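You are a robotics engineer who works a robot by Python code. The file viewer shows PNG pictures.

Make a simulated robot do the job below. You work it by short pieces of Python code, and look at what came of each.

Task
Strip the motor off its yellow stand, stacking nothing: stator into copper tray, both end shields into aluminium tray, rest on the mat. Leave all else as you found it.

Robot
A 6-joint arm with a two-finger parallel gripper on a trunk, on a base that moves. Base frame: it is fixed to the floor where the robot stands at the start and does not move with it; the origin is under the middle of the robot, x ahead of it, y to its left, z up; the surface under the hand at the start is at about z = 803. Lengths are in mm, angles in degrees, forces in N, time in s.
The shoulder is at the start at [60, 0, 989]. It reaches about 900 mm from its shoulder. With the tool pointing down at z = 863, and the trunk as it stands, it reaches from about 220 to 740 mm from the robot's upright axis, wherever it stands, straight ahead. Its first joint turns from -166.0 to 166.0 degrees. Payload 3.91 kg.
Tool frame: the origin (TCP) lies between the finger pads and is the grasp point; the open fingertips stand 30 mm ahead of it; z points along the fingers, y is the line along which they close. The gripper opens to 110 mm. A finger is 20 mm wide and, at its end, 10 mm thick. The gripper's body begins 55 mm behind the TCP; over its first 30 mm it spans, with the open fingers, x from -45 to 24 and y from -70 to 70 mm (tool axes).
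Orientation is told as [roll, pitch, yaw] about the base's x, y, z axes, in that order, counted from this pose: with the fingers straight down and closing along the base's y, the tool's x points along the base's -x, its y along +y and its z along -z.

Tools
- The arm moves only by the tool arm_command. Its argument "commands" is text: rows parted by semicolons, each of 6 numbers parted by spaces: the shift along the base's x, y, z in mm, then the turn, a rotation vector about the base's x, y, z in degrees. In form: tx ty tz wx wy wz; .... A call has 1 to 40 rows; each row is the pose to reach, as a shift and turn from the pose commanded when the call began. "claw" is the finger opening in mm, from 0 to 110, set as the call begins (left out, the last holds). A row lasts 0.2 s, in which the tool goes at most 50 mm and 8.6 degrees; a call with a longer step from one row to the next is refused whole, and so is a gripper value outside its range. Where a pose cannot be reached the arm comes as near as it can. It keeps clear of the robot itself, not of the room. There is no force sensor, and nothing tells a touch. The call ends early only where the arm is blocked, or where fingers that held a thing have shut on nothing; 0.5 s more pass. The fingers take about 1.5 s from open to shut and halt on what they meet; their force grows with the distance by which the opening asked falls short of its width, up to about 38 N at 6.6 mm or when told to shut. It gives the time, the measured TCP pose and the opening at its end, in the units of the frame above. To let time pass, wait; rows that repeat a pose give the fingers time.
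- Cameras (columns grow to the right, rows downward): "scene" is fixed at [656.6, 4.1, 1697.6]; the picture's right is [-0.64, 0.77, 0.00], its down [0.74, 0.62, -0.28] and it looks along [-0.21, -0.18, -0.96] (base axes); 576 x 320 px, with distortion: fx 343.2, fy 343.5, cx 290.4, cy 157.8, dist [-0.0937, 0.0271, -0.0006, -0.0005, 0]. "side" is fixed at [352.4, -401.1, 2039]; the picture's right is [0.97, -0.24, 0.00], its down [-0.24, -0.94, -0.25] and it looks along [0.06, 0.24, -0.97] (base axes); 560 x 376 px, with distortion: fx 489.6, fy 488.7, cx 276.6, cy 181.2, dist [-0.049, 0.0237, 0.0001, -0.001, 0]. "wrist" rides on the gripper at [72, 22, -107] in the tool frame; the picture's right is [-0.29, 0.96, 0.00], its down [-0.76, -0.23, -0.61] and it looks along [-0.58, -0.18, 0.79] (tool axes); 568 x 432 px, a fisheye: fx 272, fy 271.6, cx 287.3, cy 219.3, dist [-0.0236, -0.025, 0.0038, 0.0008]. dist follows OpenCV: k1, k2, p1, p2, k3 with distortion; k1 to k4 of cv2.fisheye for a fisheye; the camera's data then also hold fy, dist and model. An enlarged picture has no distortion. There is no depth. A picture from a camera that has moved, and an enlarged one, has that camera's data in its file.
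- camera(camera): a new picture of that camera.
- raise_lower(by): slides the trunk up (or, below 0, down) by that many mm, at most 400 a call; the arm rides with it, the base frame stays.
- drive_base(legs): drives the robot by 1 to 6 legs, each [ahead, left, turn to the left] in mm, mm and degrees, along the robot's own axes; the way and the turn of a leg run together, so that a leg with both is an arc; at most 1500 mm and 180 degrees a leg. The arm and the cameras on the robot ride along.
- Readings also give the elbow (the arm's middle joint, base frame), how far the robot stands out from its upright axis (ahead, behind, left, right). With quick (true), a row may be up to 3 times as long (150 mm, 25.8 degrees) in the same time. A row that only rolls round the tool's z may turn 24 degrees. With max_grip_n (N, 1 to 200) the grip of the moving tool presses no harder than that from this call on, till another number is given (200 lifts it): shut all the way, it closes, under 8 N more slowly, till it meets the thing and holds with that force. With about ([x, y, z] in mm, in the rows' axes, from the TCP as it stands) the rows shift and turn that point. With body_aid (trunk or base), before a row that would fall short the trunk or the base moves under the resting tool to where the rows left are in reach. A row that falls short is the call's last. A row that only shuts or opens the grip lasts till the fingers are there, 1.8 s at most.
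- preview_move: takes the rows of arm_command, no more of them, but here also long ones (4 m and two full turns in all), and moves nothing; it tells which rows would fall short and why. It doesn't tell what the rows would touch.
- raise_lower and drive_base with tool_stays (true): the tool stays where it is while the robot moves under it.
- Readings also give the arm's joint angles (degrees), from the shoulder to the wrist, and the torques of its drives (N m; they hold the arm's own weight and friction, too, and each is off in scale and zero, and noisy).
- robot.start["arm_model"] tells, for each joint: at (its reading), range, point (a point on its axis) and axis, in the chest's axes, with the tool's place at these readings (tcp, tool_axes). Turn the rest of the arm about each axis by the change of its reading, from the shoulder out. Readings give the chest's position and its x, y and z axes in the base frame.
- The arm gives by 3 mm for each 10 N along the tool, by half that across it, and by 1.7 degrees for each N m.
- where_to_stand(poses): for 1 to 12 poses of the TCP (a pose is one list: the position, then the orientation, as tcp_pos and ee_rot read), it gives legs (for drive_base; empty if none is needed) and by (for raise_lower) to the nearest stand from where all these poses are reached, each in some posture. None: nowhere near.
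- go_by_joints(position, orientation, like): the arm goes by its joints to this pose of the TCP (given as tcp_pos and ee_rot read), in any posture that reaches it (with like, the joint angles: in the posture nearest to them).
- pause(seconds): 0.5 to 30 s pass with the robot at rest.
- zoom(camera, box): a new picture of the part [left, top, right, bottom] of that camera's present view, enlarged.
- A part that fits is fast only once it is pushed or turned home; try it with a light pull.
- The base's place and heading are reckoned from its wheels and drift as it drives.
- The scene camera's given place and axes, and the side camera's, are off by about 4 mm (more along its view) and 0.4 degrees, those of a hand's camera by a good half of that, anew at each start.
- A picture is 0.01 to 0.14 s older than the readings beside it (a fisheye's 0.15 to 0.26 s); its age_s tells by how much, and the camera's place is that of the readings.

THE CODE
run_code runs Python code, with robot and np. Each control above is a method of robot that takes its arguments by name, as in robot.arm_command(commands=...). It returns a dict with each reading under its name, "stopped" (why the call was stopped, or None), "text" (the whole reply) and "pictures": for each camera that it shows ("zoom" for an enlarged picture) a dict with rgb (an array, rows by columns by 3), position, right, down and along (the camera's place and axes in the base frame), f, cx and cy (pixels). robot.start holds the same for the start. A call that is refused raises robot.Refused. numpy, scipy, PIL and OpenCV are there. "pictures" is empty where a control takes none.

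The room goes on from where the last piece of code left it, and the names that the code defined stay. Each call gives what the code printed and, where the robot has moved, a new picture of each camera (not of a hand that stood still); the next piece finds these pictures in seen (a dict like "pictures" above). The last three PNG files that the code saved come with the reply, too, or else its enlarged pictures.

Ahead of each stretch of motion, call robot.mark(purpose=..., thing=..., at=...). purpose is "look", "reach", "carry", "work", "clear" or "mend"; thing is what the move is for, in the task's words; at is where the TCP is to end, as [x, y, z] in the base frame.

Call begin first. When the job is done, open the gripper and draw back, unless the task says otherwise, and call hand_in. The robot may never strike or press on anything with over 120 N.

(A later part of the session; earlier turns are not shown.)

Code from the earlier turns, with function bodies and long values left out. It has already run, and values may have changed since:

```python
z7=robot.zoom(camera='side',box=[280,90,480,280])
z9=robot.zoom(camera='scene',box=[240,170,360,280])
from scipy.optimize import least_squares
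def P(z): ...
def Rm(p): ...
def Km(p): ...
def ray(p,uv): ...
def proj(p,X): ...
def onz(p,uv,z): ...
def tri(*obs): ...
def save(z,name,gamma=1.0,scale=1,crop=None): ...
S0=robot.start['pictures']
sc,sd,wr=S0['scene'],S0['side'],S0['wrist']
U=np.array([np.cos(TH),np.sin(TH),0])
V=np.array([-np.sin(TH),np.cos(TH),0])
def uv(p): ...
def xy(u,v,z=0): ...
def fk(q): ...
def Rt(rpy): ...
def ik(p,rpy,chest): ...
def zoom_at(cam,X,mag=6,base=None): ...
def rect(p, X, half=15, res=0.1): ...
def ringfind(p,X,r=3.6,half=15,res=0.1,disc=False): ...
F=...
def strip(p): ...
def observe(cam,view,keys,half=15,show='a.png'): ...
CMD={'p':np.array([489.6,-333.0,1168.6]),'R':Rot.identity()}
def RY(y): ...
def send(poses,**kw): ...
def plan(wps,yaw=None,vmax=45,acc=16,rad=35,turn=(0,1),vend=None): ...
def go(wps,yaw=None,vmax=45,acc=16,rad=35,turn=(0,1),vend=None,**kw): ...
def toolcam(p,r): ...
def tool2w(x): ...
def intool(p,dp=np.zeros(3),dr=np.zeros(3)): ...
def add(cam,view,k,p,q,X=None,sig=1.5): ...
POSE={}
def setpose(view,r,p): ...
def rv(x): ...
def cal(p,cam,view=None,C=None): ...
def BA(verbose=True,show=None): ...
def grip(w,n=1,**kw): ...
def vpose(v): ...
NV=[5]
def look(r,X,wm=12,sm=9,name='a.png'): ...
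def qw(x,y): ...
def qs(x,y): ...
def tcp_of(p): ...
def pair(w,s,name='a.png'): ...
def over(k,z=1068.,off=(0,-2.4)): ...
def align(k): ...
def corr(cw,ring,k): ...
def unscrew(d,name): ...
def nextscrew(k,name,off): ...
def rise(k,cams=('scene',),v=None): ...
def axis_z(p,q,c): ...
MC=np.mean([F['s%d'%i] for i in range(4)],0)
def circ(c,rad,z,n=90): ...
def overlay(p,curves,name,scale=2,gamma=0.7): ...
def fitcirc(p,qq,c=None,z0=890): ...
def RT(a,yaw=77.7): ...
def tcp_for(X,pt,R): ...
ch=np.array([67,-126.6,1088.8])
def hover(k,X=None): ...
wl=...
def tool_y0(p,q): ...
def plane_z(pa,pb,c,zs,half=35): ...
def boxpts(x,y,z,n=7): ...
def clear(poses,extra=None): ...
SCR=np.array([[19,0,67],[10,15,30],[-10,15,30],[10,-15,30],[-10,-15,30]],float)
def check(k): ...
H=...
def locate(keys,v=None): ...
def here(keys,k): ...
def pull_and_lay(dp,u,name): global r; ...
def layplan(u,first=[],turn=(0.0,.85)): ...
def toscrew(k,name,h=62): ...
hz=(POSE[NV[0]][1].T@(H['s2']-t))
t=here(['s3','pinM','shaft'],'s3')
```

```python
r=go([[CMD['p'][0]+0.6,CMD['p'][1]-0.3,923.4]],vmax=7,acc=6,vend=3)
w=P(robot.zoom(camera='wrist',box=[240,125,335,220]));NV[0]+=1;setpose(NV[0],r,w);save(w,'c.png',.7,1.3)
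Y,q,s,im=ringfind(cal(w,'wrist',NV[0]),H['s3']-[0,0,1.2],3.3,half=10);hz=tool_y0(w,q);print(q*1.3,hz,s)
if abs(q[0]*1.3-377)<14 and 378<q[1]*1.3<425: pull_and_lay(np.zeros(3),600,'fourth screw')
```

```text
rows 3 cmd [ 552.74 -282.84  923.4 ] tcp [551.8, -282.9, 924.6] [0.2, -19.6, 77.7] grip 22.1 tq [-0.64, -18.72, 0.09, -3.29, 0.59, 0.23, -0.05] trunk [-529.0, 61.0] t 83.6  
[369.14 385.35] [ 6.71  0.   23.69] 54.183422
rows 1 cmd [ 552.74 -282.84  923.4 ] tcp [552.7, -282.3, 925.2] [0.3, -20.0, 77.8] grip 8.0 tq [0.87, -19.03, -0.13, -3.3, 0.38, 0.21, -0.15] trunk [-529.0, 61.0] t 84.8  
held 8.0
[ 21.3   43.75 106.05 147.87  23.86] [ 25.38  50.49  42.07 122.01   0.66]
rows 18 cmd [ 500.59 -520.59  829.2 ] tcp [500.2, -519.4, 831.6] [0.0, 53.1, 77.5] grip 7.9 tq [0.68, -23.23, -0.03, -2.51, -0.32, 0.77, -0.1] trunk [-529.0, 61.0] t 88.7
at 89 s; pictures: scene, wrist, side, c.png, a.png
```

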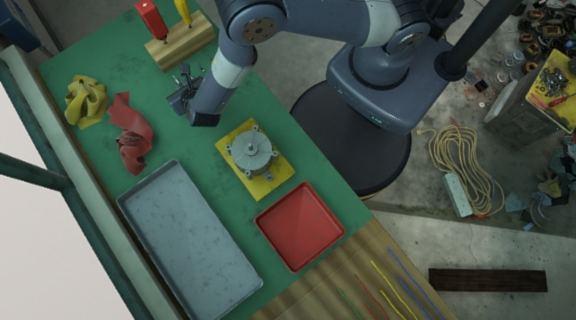

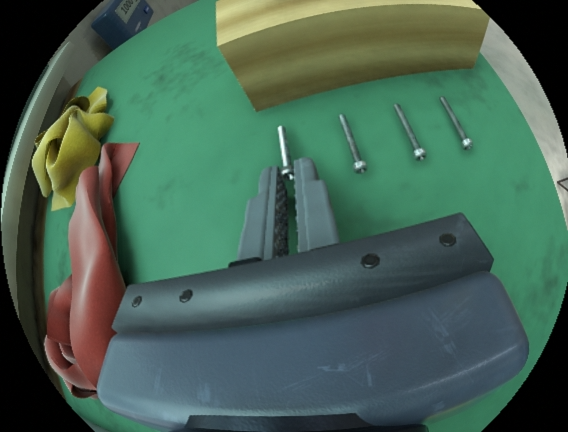

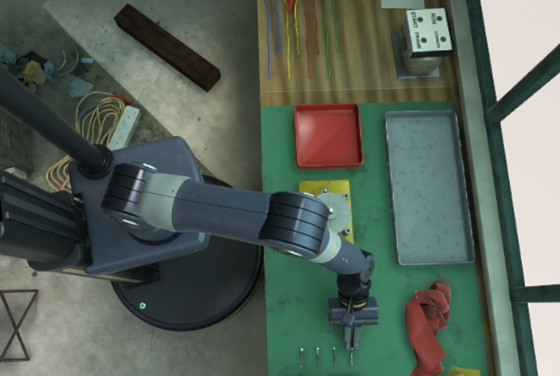

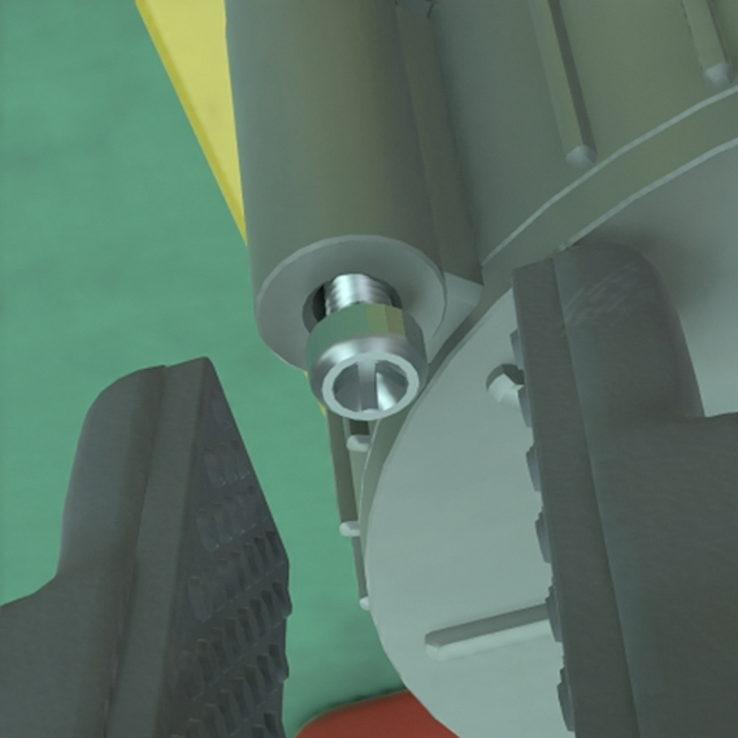

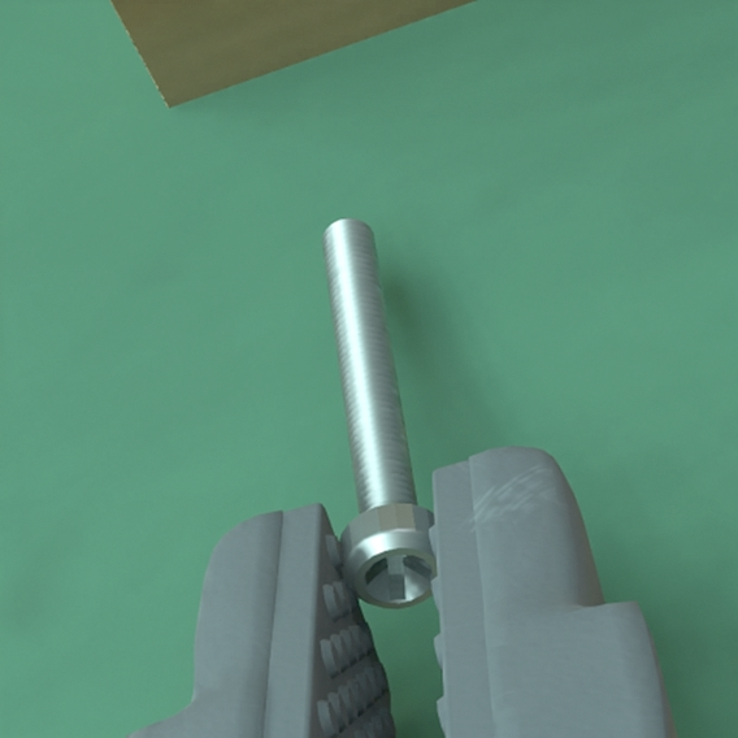

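```python
robot.mark(purpose='clear',thing='fourth screw',at=list(CMD['p']))
r=grip(22)
r=go([CMD['p']+[0,0,45]+8*V],acc=20)
hub=np.array([MC[0]+0.3,MC[1]+0.2,924.5])
robot.mark(purpose='reach',thing='upper end shield',at=list(hub))
pp=plan([CMD['p']+[0,0,125]+60*V,hub+[0,0,85],hub+[0,0,24]],77.7,rad=[80,35],turn=(.0,.75),vend=8,acc=20)
print(len(pp),clear(pp),clear(pp,SCR[1:]*[1,1.8,1]))
r=send(pp,claw=54,max_grip_n=200)
NV[0]+=1;w=zoom_at('wrist',[MC[0],MC[1],905],3);setpose(NV[0],r,w);cw=cal(w,'wrist',NV[0])
overlay(cw,[circ(MC,50.8,892.7),circ(MC,17,904.7,40),circ(MC,3.95,934.5,16)],'a.png',2)
c7,c9,c0,cw0=cal(z7,'side'),cal(z9,'scene'),cal(sc,'scene'),cal(wr,'wrist',0)
print('red tray rim')
for a,b in [((303,33),(113,155)),((156,146),(245,148)),((272,298),(236,28)),((418,180),(112,31))]:
    X,e=tri((c9,a),(c7,b));print(uv(X),e)
print('grey tray rim')
for a,b in [((175,158),(314,342)),((116,200),(467,338)),((263,283),(288,44))]:
    X,e=tri((c0,a),(c7,b));print(uv(X),e)
```

```text
rows 1 cmd [ 500.59 -520.59  829.2 ] tcp [500.4, -519.0, 831.2] [0.1, 53.2, 77.6] grip 22.1 tq [0.47, -22.65, 0.06, -2.4, -0.25, 0.83, -0.12] trunk [-529.0, 61.0] t 89.5  
rows 3 cmd [ 502.29 -512.77  874.2 ] tcp [503.4, -511.6, 875.6] [0.1, 53.2, 77.6] grip 22.1 tq [0.31, -21.23, -0.02, -3.09, -0.26, 0.89, -0.14] trunk [-529.0, 61.0] t 90.5  
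11 [ 71.69  67.5  121.6  157.71  91.03] [ 17.5   22.47  85.33 134.18  62.42]
rows 11 cmd [ 520.8  -227.95  948.5 ] tcp [519.4, -227.3, 950.2] [-0.2, 0.0, 77.5] grip 54.2 tq [0.78, -15.7, 0.05, -4.07, 0.24, 0.21, -0.13] trunk [-529.0, 61.0] t 93.2  
red tray rim
[486.86  22.67 816.76] [1.08 1.08]
[657.72  24.07 828.98] [1.68 1.68]
[654.54 186.14 847.74] [2.07 2.07]
[492.03 188.69 840.88] [1.48 1.48]
grey tray rim
[ 724.95 -232.72  841.8 ] [1.82 1.82]
[ 912.54 -233.44  840.35] [0.76 0.76]
[725.38 159.84 847.06] [1.39 1.39]
at 93 s; pictures: scene, wrist, side, a.png
```

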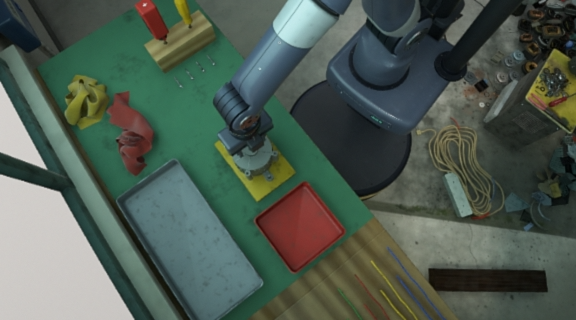

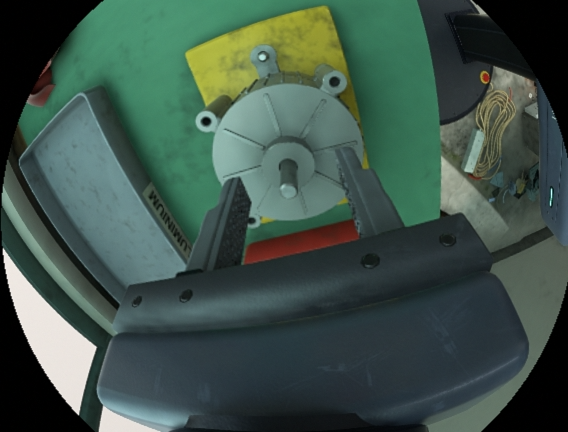

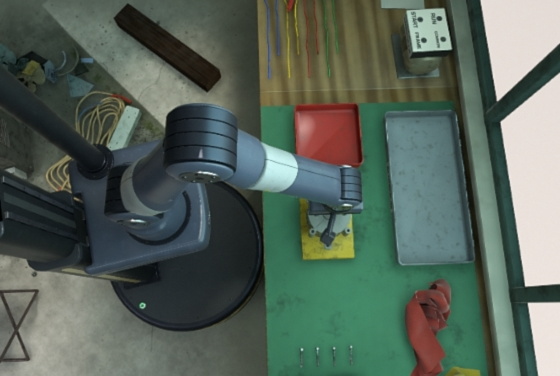

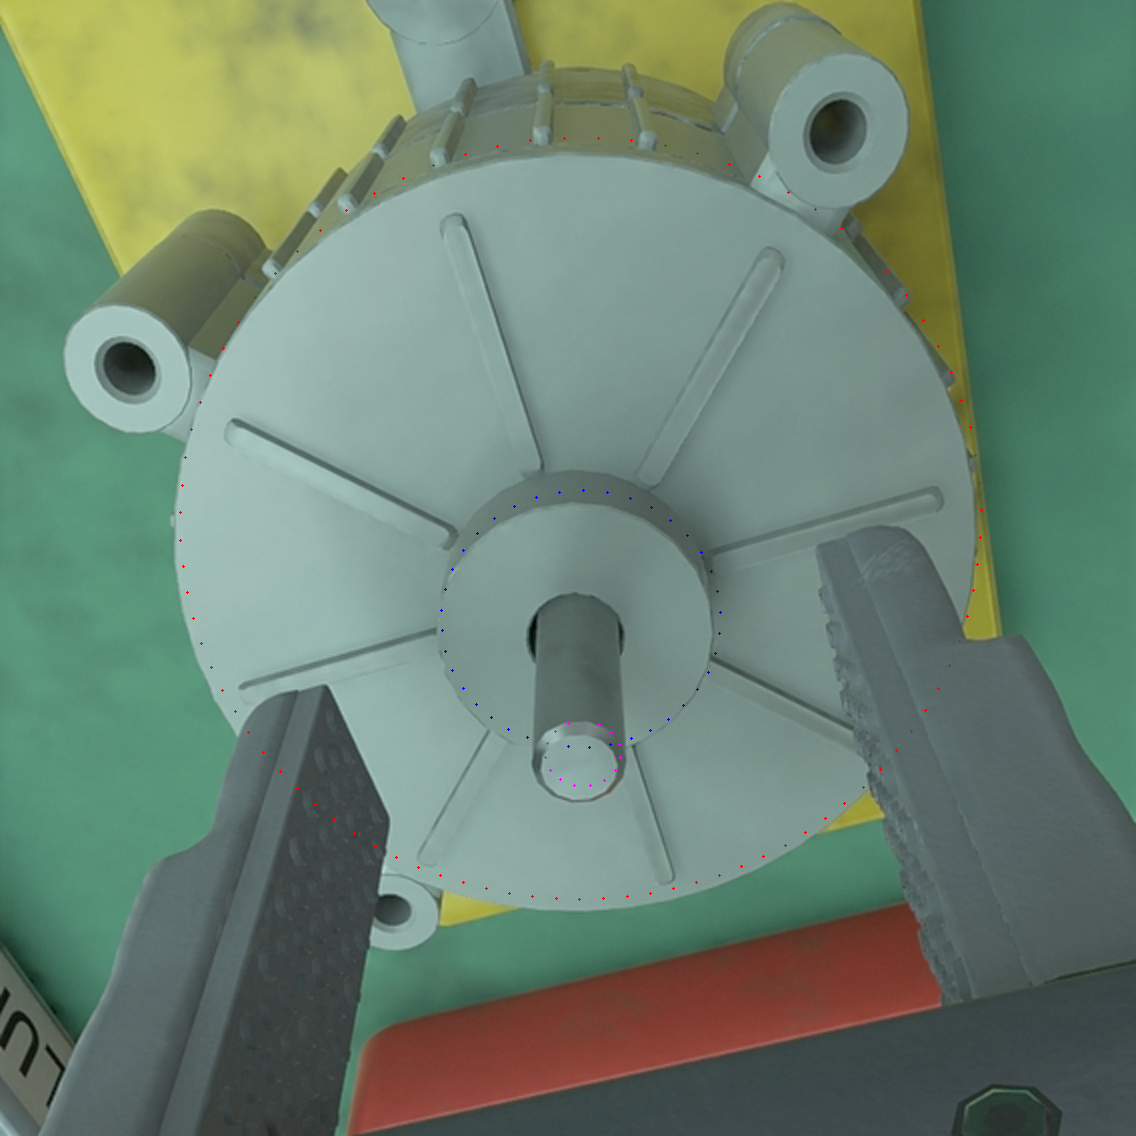

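```python
def fitc(p,qq,rad=None,z=None,c0=None):
    c0=MC if c0 is None else c0
    f=lambda x:[np.linalg.norm(onz(p,q,x[2] if z is None else z)[:2]-x[:2])-(rad if z is None else x[2]) for q in qq]
    s=least_squares(f,[c0[0],c0[1],880 if z is None else 30]);return s.x,round(abs(s.fun).max(),2)
c,e=fitc(cw,np.array([(585,153),(175,545),(975,530),(575,911),(300,245),(900,305),(400,876),(800,842)])/2,rad=50.8);print(c,e,POSE[NV[0]][0])
d=np.r_[c[:2],c[2]+2.6+30]-POSE[NV[0]][0];print(d)
assert np.linalg.norm(d[:2])<3 and -27<d[2]<-20
r=go([CMD['p']+d*[.8,.8,1]+[0,0,.5]],vmax=12,acc=8,vend=4)
r=grip(0)
w=zoom_at('wrist',[MC[0],MC[1],905],3);save(w,'a.png',.7,1.4)
```

```text
[ 521.73 -227.73  894.5 ] 0.52 [ 520.11 -227.1   949.67]
[  1.63  -0.63 -22.57]
rows 3 cmd [ 522.1  -228.45  926.43] tcp [521.4, -229.3, 928.0] [-0.1, 0.0, 77.5] grip 54.2 tq [0.72, -16.32, -0.01, -3.38, 0.2, 0.04, -0.14] trunk [-529.0, 61.0] t 94.3  
rows 1 cmd [ 522.1  -228.45  926.43] tcp [521.1, -228.9, 927.8] [0.1, 0.2, 77.7] grip 33.5 tq [-0.13, -17.15, 0.07, -5.0, 0.28, -0.33, -0.05] trunk [-529.0, 61.0] t 95.1
at 95 s; pictures: scene, wrist, side, a.png
```

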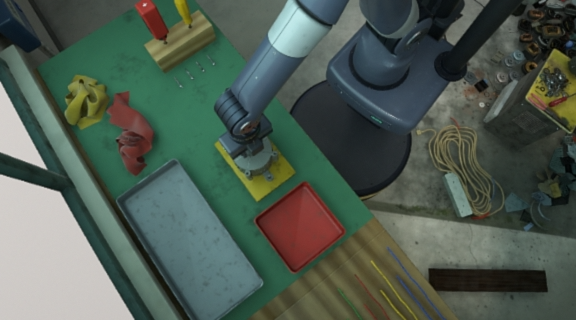

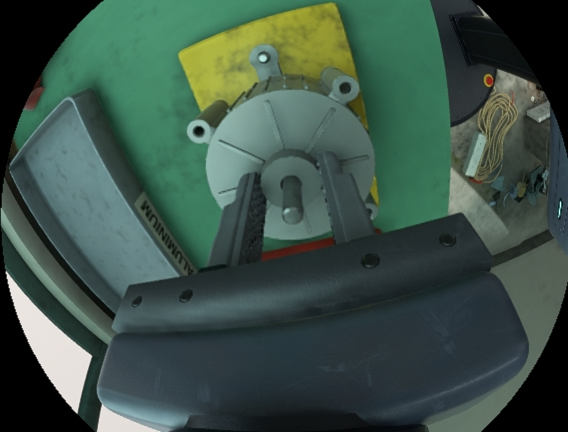

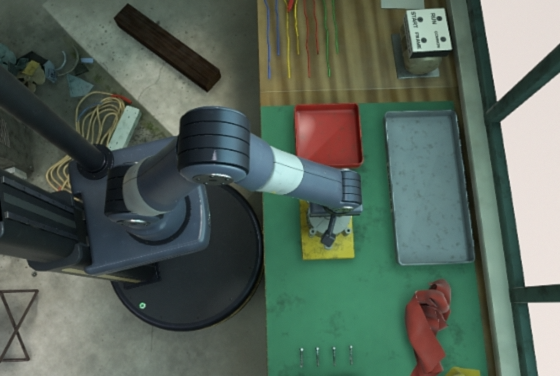

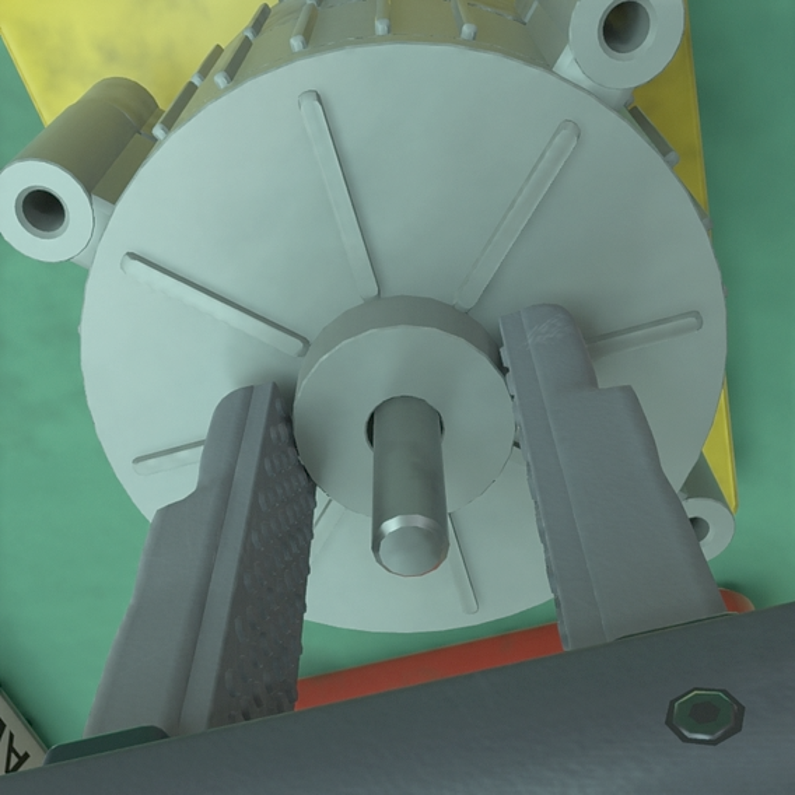

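```python
SH0=CMD['p'].copy();T1=xy(800,-135,880)
robot.mark(purpose='carry',thing='upper end shield',at=list(T1))
r=go([SH0+[0,0,20]],vmax=8,acc=4,vend=8)
w=zoom_at('wrist',[MC[0],MC[1],890],2.2);s=zoom_at('scene',[MC[0],MC[1],860],5,S0['scene'])
save(w,'a.png',.7,1.4);save(s,'b.png',.7,2)
```

```text
rows 3 cmd [ 522.1  -228.45  946.43] tcp [521.7, -228.4, 949.2] [0.0, 0.2, 77.7] grip 33.5 tq [0.06, -17.55, -0.05, -4.35, 0.11, 0.09, -0.06] trunk [-529.0, 61.0] t 96.2
at 96 s; pictures: scene, wrist, side, a.png, b.png
```

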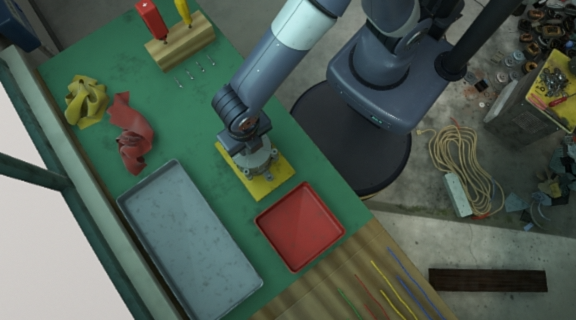

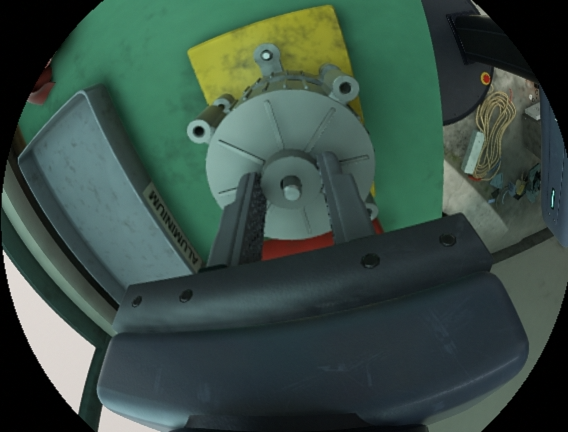

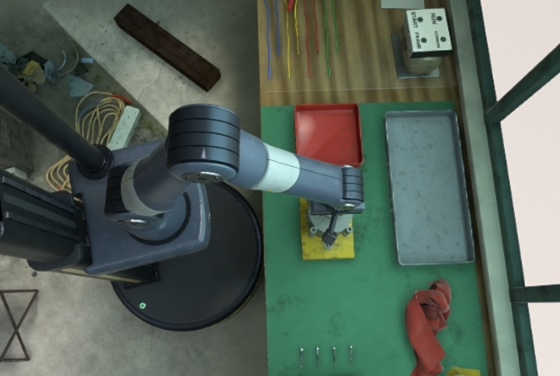

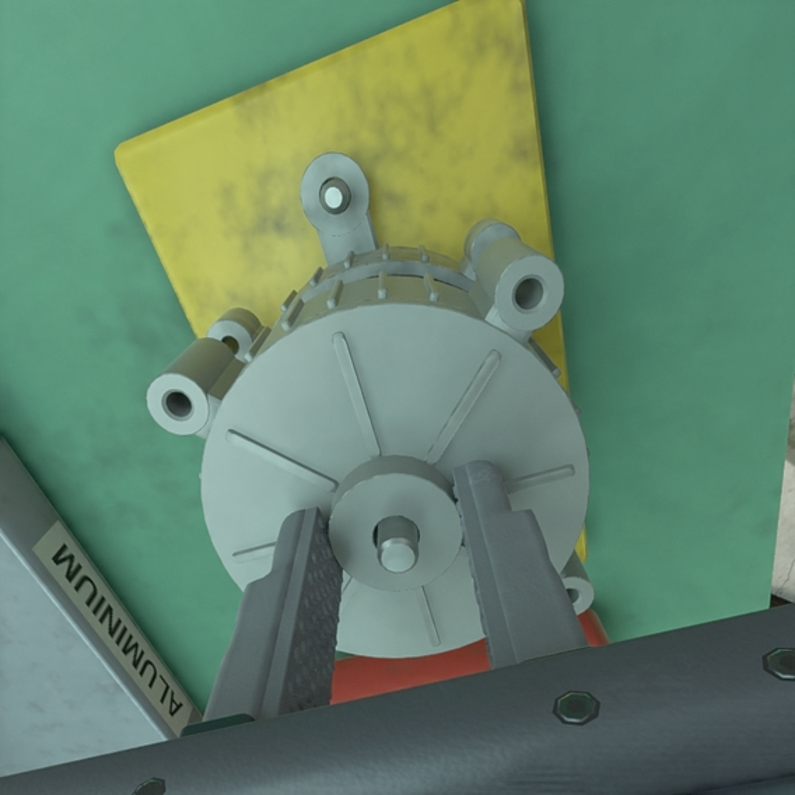

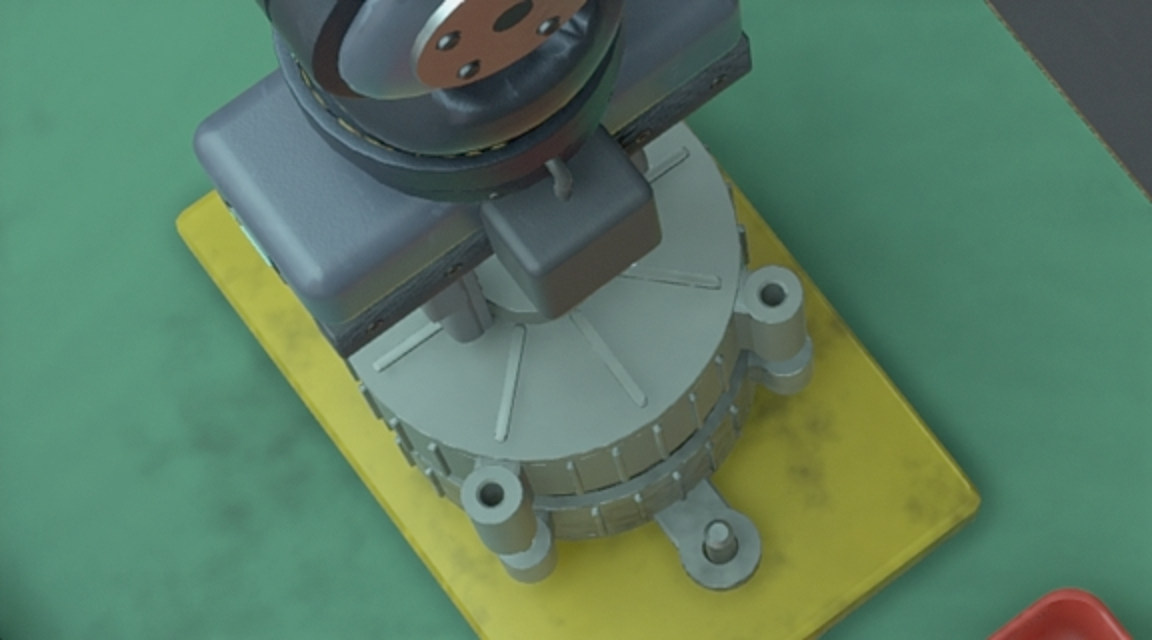

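```python
def cyl_z(p,q,c,rad,near=True):
    o,dd=ray(p,q);a=dd[:2]@dd[:2];e=o[:2]-np.array(c)[:2];b=e@dd[:2];disc=b*b-a*(e@e-rad*rad);tt=(-b+(-1 if near else 1)*np.sqrt(max(disc,0)))/a;return round((o+tt*dd)[2],1)
cwl=cal(wl,'wrist',14)
zs=[cyl_z(cwl,np.array(q)/1.5,MC,50.8) for q in[(1075-852,142),(1075-852,291),(1075-852,28)]];print('seam, top, bottom',zs)
hgt=zs[1]-zs[0];T1=xy(803,-140,805+hgt+33.3-1.3-1.5);print(T1)
pp=plan([SH0+[0,0,112],xy(690,-128,SH0[2]+108),T1+[0,0,75],T1],rad=[18,50,35],vend=5,acc=12)
print(send(pp,preview=True)['text']);print(np.array([uv(p) for p,_ in pp]))
assert 33<hgt<43
r=send(pp)
```

```text
seam, top, bottom [np.float64(857.8), np.float64(895.2), np.float64(823.1)]
[ 754.74 -307.85  872.9 ]
every row is in reach
[[ 558.79 -111.98  957.4 ]
 [ 558.79 -111.98  979.35]
 [ 558.79 -111.98 1012.27]
 [ 580.65 -114.65 1037.76]
 [ 621.47 -119.64 1036.52]
 [ 662.19 -124.57 1033.75]
 [ 701.09 -129.08 1021.56]
 [ 735.54 -132.84  999.56]
 [ 768.1  -136.29  974.63]
 [ 795.77 -139.23  944.93]
 [ 802.96 -140.    914.05]
 [ 803.   -140.    891.19]
 [ 803.   -140.    877.47]
 [ 803.   -140.    872.9 ]]
rows 14 cmd [ 754.74 -307.85  872.9 ] tcp [754.1, -309.0, 877.5] [0.0, 0.2, 77.7] grip 33.5 tq [-0.19, -24.1, 0.04, -5.12, 0.28, -0.07, -0.05] trunk [-529.0, 61.0] t 99.1
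at 99 s; pictures: scene, wrist, side
```

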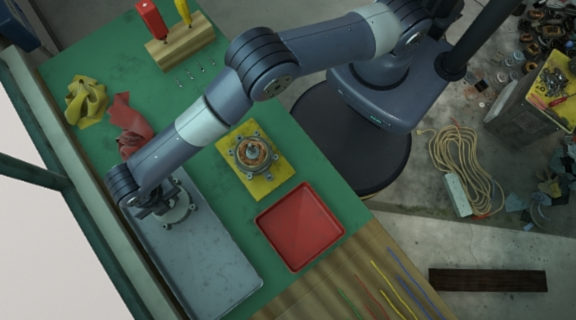

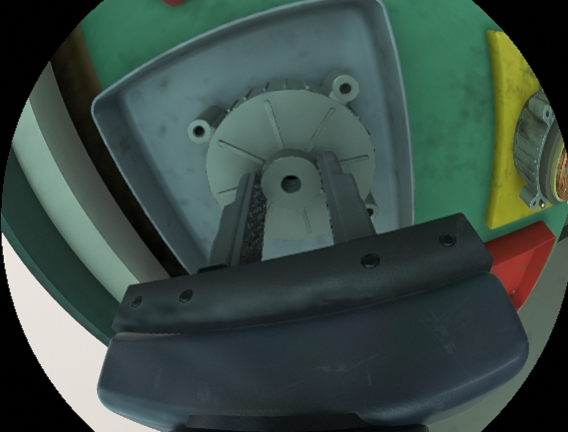

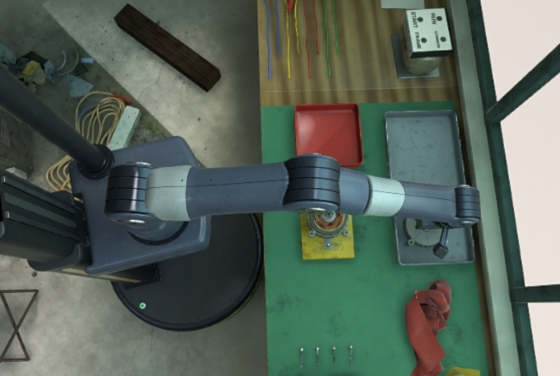

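```python
robot.mark(purpose='clear',thing='upper end shield',at=list(CMD['p']))
r=grip(48)
s1_=zoom_at('scene',[MC[0],MC[1],875],6,S0['scene']);d1_=zoom_at('side',[MC[0],MC[1],875],6,S0['side'])
save(s1_,'a.png',.7,2.5);save(d1_,'b.png',.7,2)
```

```text
rows 1 cmd [ 754.74 -307.85  872.9 ] tcp [753.7, -306.7, 873.6] [0.1, 0.2, 77.7] grip 47.6 tq [0.55, -27.74, 0.02, -5.46, 0.17, 0.0, -0.11] trunk [-529.0, 61.0] t 99.7
at 100 s; pictures: scene, wrist, side, a.png, b.png
```

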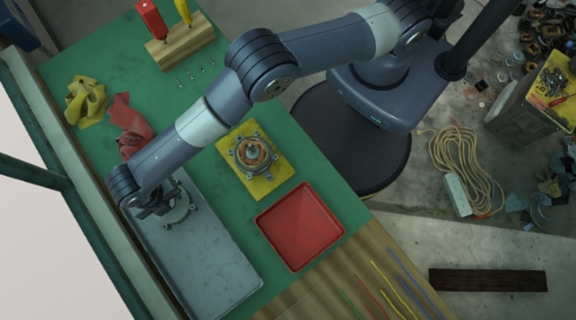

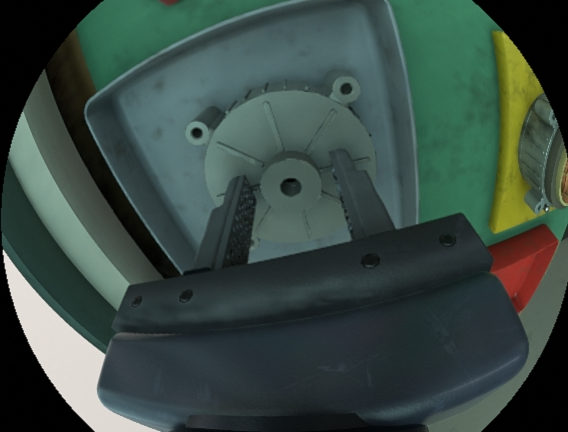

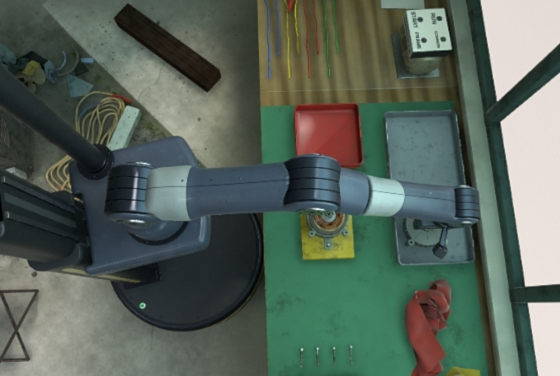

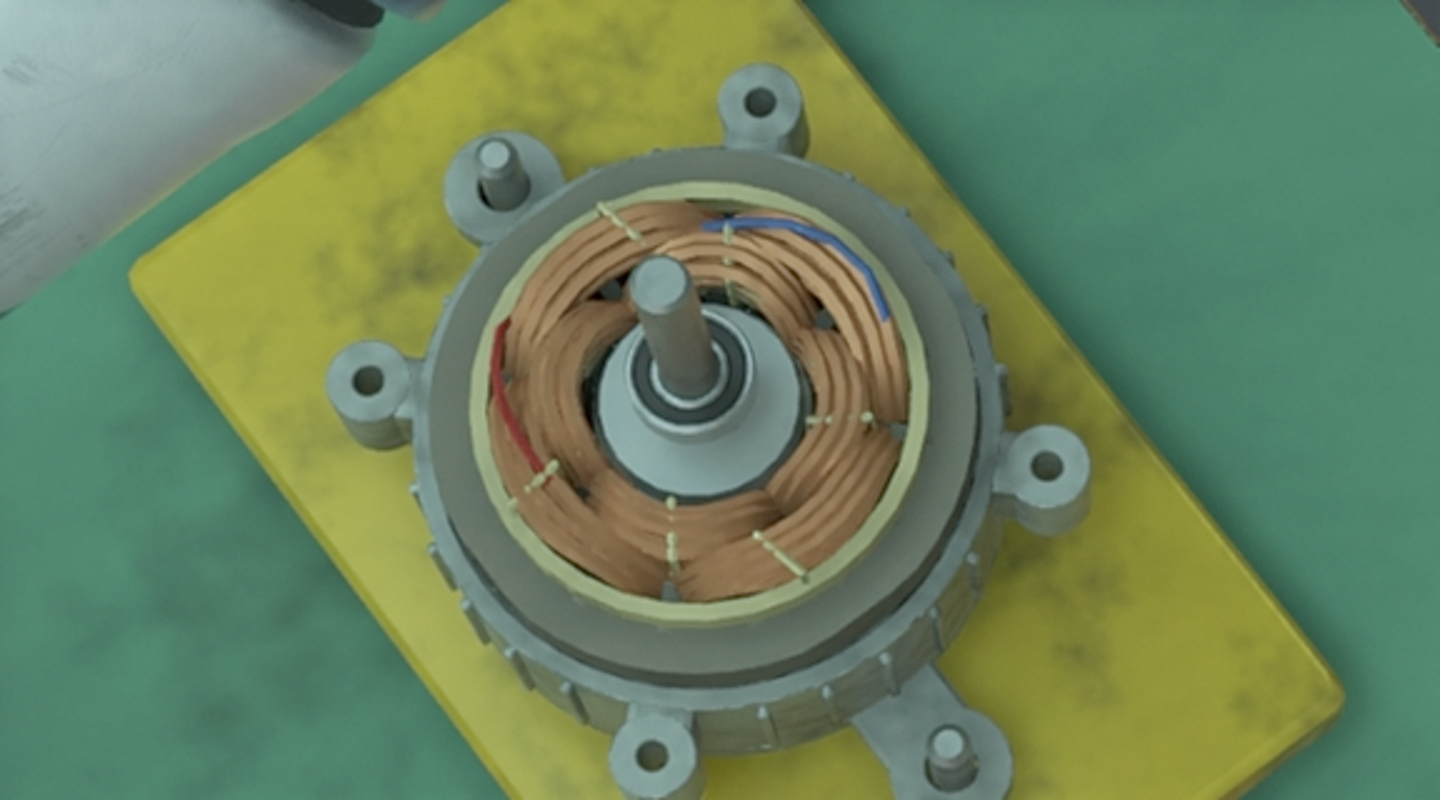

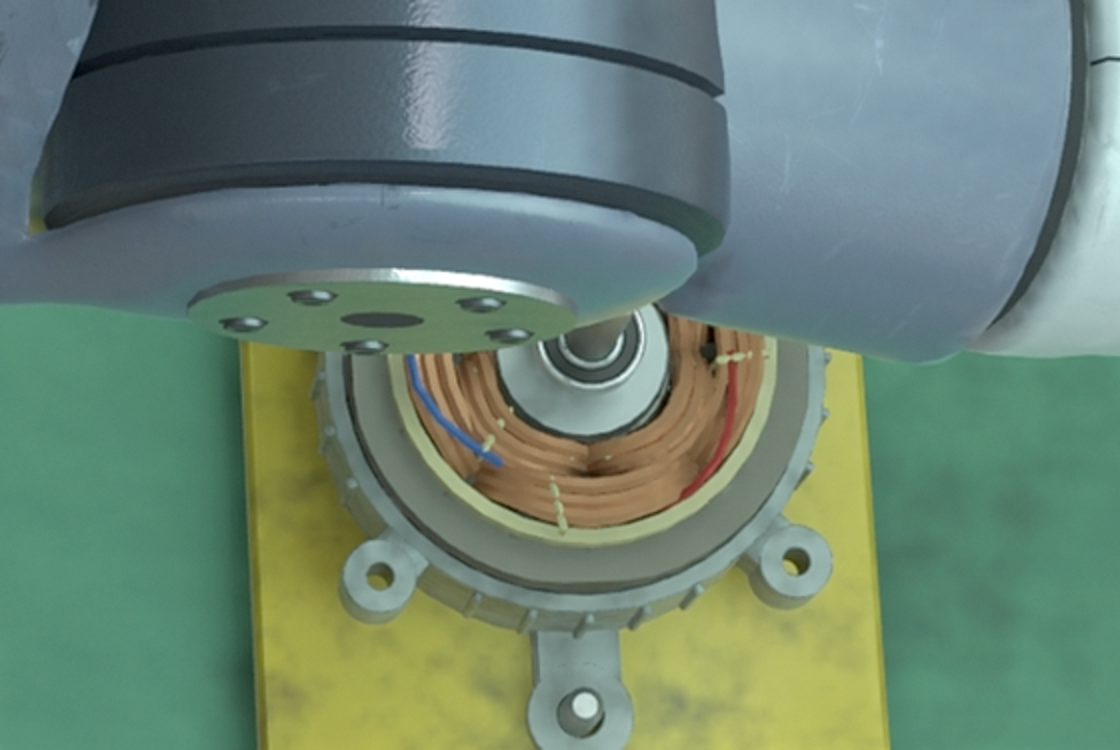

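```python
cs=cal(s1_,'scene')
g=lambda L:np.array(L)/2.5
print('stator core',fitcirc(cs,g([(700,147),(427,410),(974,410),(700,673)])))
print('yellow ring',fitcirc(cs,g([(700,181),(470,400),(928,400),(700,620)])))
print('rotor ring',fitcirc(cs,g([(597,400),(800,400),(700,497),(735,308)])))
print('bearing',fitcirc(cs,g([(625,370),(752,368),(690,432),(720,317)])))
print('shaft',axis_z(cs,g((660,284)),MC),'lugs',[axis_z(cs,g(q),F[k]) for q,k in[((760,102),'s0'),((1047,466),'s1'),((653,756),'s2'),((367,380),'s3')]])
GP=np.array([0,0,18.]);RP=RT(40);rp=tcp_for([MC[0]+.2,MC[1]+.1,917],GP,RP)-[0,0,1.3]
RL=RY(-90)*RT(-50);rl=tcp_for(xy(615,-315,823),GP,RL)
print(rp,ik(rp,RP.as_euler('xyz',degrees=True),ch),rl,ik(rl,RL.as_euler('xyz',degrees=True),ch))
```

```text
stator core (array([ 46.92, 866.91]), np.float64(0.7532896788126138))
yellow ring (array([ 39.03, 871.56]), np.float64(0.49150854066483163))
rotor ring (array([ 17.26, 870.68]), np.float64(0.6649247619037517))
bearing (array([ 10.59, 887.06]), np.float64(0.7326725174115065))
shaft (np.float64(933.9), np.float64(0.52)) lugs [(np.float64(857.0), np.float64(0.67)), (np.float64(856.5), np.float64(0.55)), (np.float64(855.8), np.float64(0.42)), (np.float64(857.1), np.float64(0.8))]
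[ 518.24 -239.35  929.49] (array([  33.58,   46.27,   93.49,   41.65,   64.29, -138.06]), np.float64(2.2229960868218575e-13)) [ 547.25 -441.72  834.57] (array([ 31.24,  89.86,  21.81, -16.09, 115.  , -19.61]), np.float64(6.346837520349726))
at 100 s; pictures: none, as the robot has not moved
```

```python
for u,v,y in[(580,-305,-90),(560,-305,-90),(580,-300,-80),(590,-300,-70)]:
    RL=RY(y)*RT(-50);rl=tcp_for(xy(u,v,823),GP,RL);print(u,v,y,ik(rl,RL.as_euler('xyz',degrees=True),ch),ik(rl+[0,0,60],RL.as_euler('xyz',degrees=True),ch)[0],clear([(rl,RL)]))
```

```text
580 -305 -90 (array([ 31.43,  83.68,  36.08, -15.32, 108.04, -17.41]), np.float64(6.381872058951088e-11)) [ 31.43  76.71  39.58 -15.65 111.38 -18.39] [ 70.33 132.33 134.53 195.36  32.95]
560 -305 -90 (array([ 32.04,  80.57,  43.3 , -15.48, 103.94, -16.8 ]), np.float64(2.3615179602824775e-13)) [ 32.04  73.61  46.47 -15.76 107.59 -17.85] [ 62.39 124.39 128.45 182.39  32.95]
580 -300 -80 (array([ 28.49,  81.48,  41.16, -20.36, 103.45, -22.47]), np.float64(2.0289110852526248e-13)) [ 28.49  74.53  44.42 -20.71 106.9  -23.81] [ 54.89 116.89 150.87 212.81  32.95]
590 -300 -70 (array([ 25.87,  80.67,  43.06, -25.49, 100.04, -27.85]), np.float64(1.8693094810878452e-13)) [ 25.87  73.72  46.24 -25.83 103.45 -29.51] [ 49.52 109.19 168.12 233.77  32.95]
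at 100 s; pictures: none, as the robot has not moved
```

```python
r=go([CMD['p']+[0,0,40]],acc=20)
rp=rp+[0.7,0.2,0]
robot.mark(purpose='reach',thing='rotor',at=list(rp))
pp=plan([CMD['p']+[0,0,75]-70*U,rp+[0,0,80],rp],RP,rad=[60,28],turn=(.05,.78),vend=6,acc=20)
print(len(pp),clear(pp),send(pp,preview=True)['text'])
r=send(pp,claw=30)
NV[0]+=1;w=zoom_at('wrist',[MC[0],MC[1],895],2.6);setpose(NV[0],r,w);cw=cal(w,'wrist',NV[0])
overlay(cw,[circ(MC,46.9,867.5),circ(MC,10.6,888,30),circ(MC,50.8,857.5),np.array([vpose(NV[0])[0]+vpose(NV[0])[1]@GP+[0,0,k] for k in range(-30,22,2)])],'a.png',2)
```

```text
rows 2 cmd [ 754.74 -307.85  912.9 ] tcp [755.0, -307.6, 914.1] [0.1, 0.2, 77.7] grip 47.6 tq [0.93, -26.58, -0.18, -6.13, 0.18, 0.21, -0.15] trunk [-529.0, 61.0] t 100.6  
11 [ 55.19  53.5  179.01 205.87 135.48] every row is in reach
rows 11 cmd [ 518.94 -239.15  929.49] tcp [517.2, -238.6, 931.2] [0.1, -40.0, 77.4] grip 30.7 tq [0.52, -18.96, 0.09, -2.62, 0.59, 0.58, -0.09] trunk [-529.0, 61.0] t 103.1
at 103 s; pictures: scene, wrist, side, a.png
```

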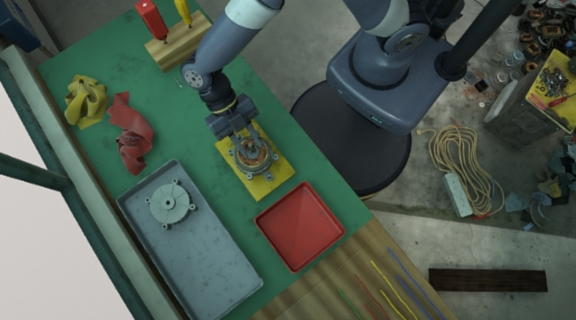

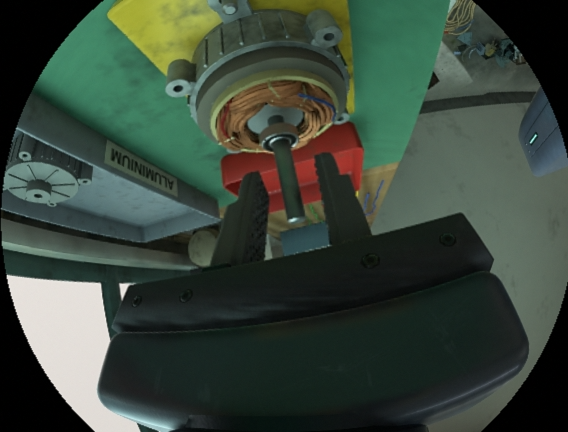

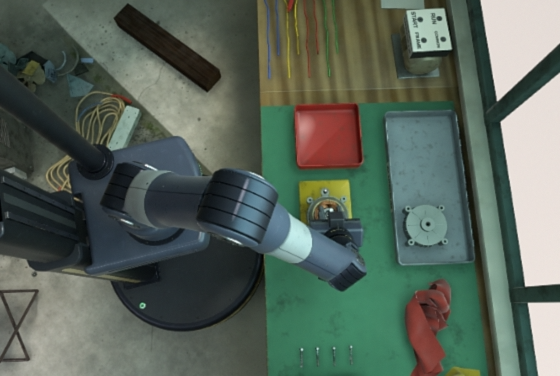

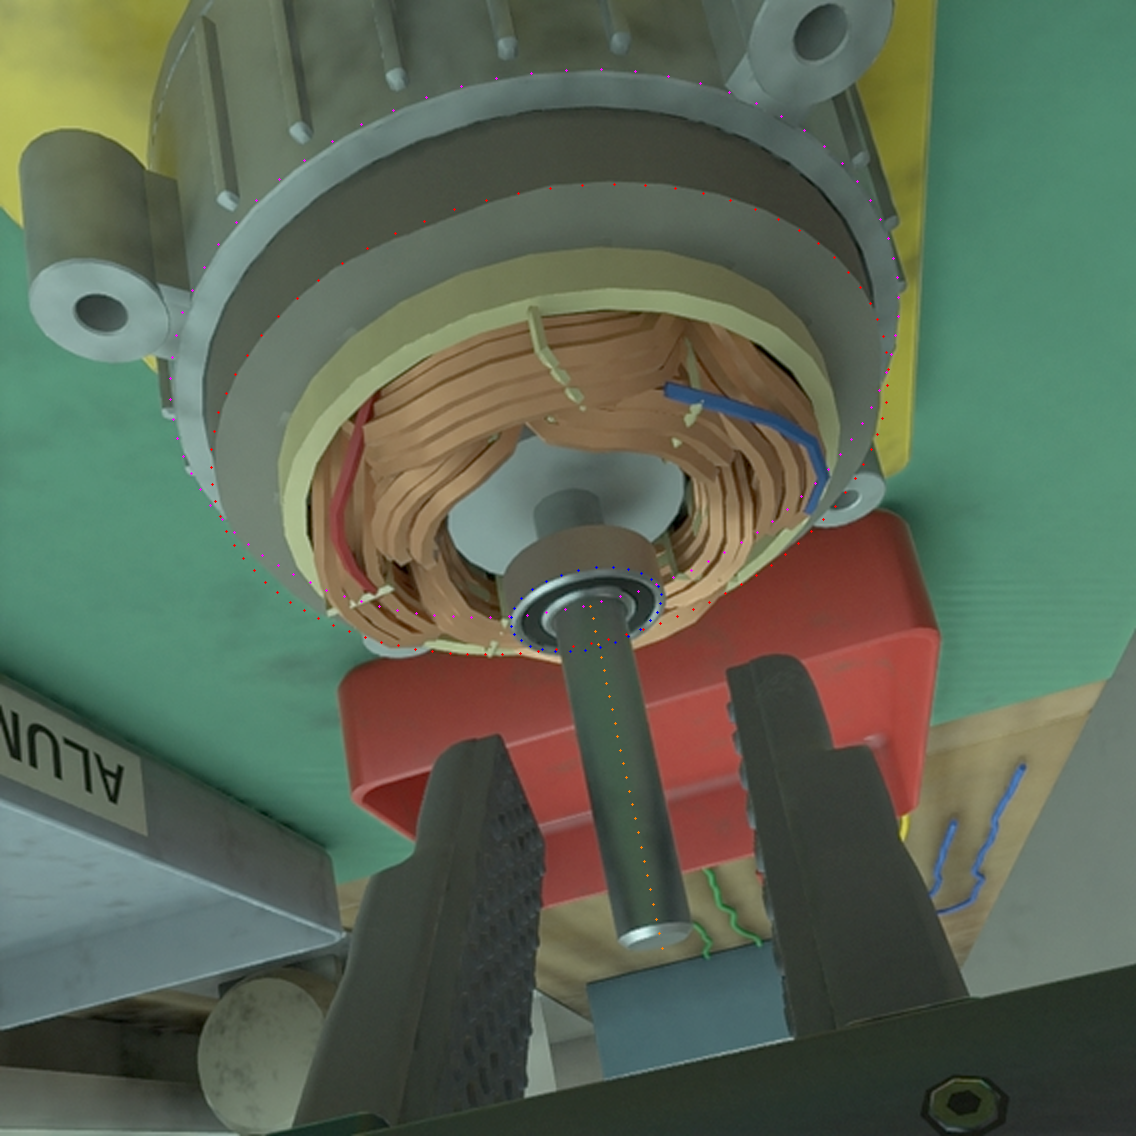

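```python
r=grip(0)
RP0=CMD['p'].copy();RL=RY(-88)*RT(-50);rl=tcp_for(xy(575,-310,823),GP,RL)
robot.mark(purpose='carry',thing='rotor',at=list(rl))
r=go([RP0+[0,0,82]],vmax=18,acc=4,vend=14)
NV[0]+=1;w=zoom_at('wrist',[MC[0],MC[1],945],2.6);setpose(NV[0],r,w);cw=cal(w,'wrist',NV[0]);s=zoom_at('scene',[MC[0],MC[1],910],5,S0['scene'])
save(w,'a.png',.7,2);save(s,'b.png',.7,2)
```

```text
rows 1 cmd [ 518.94 -239.15  929.49] tcp [517.2, -238.8, 931.3] [0.1, -40.0, 77.4] grip 9.5 tq [0.82, -17.76, 0.03, -2.66, 0.55, 0.76, -0.11] trunk [-529.0, 61.0] t 103.9  
rows 7 cmd [ 518.94 -239.15 1011.49] tcp [518.3, -238.6, 1013.3] [0.2, -39.9, 77.4] grip 9.4 tq [0.28, -18.22, 0.01, -4.91, 1.0, 0.9, -0.05] trunk [-529.0, 61.0] t 105.8
at 106 s; pictures: scene, wrist, side, a.png, b.png
```

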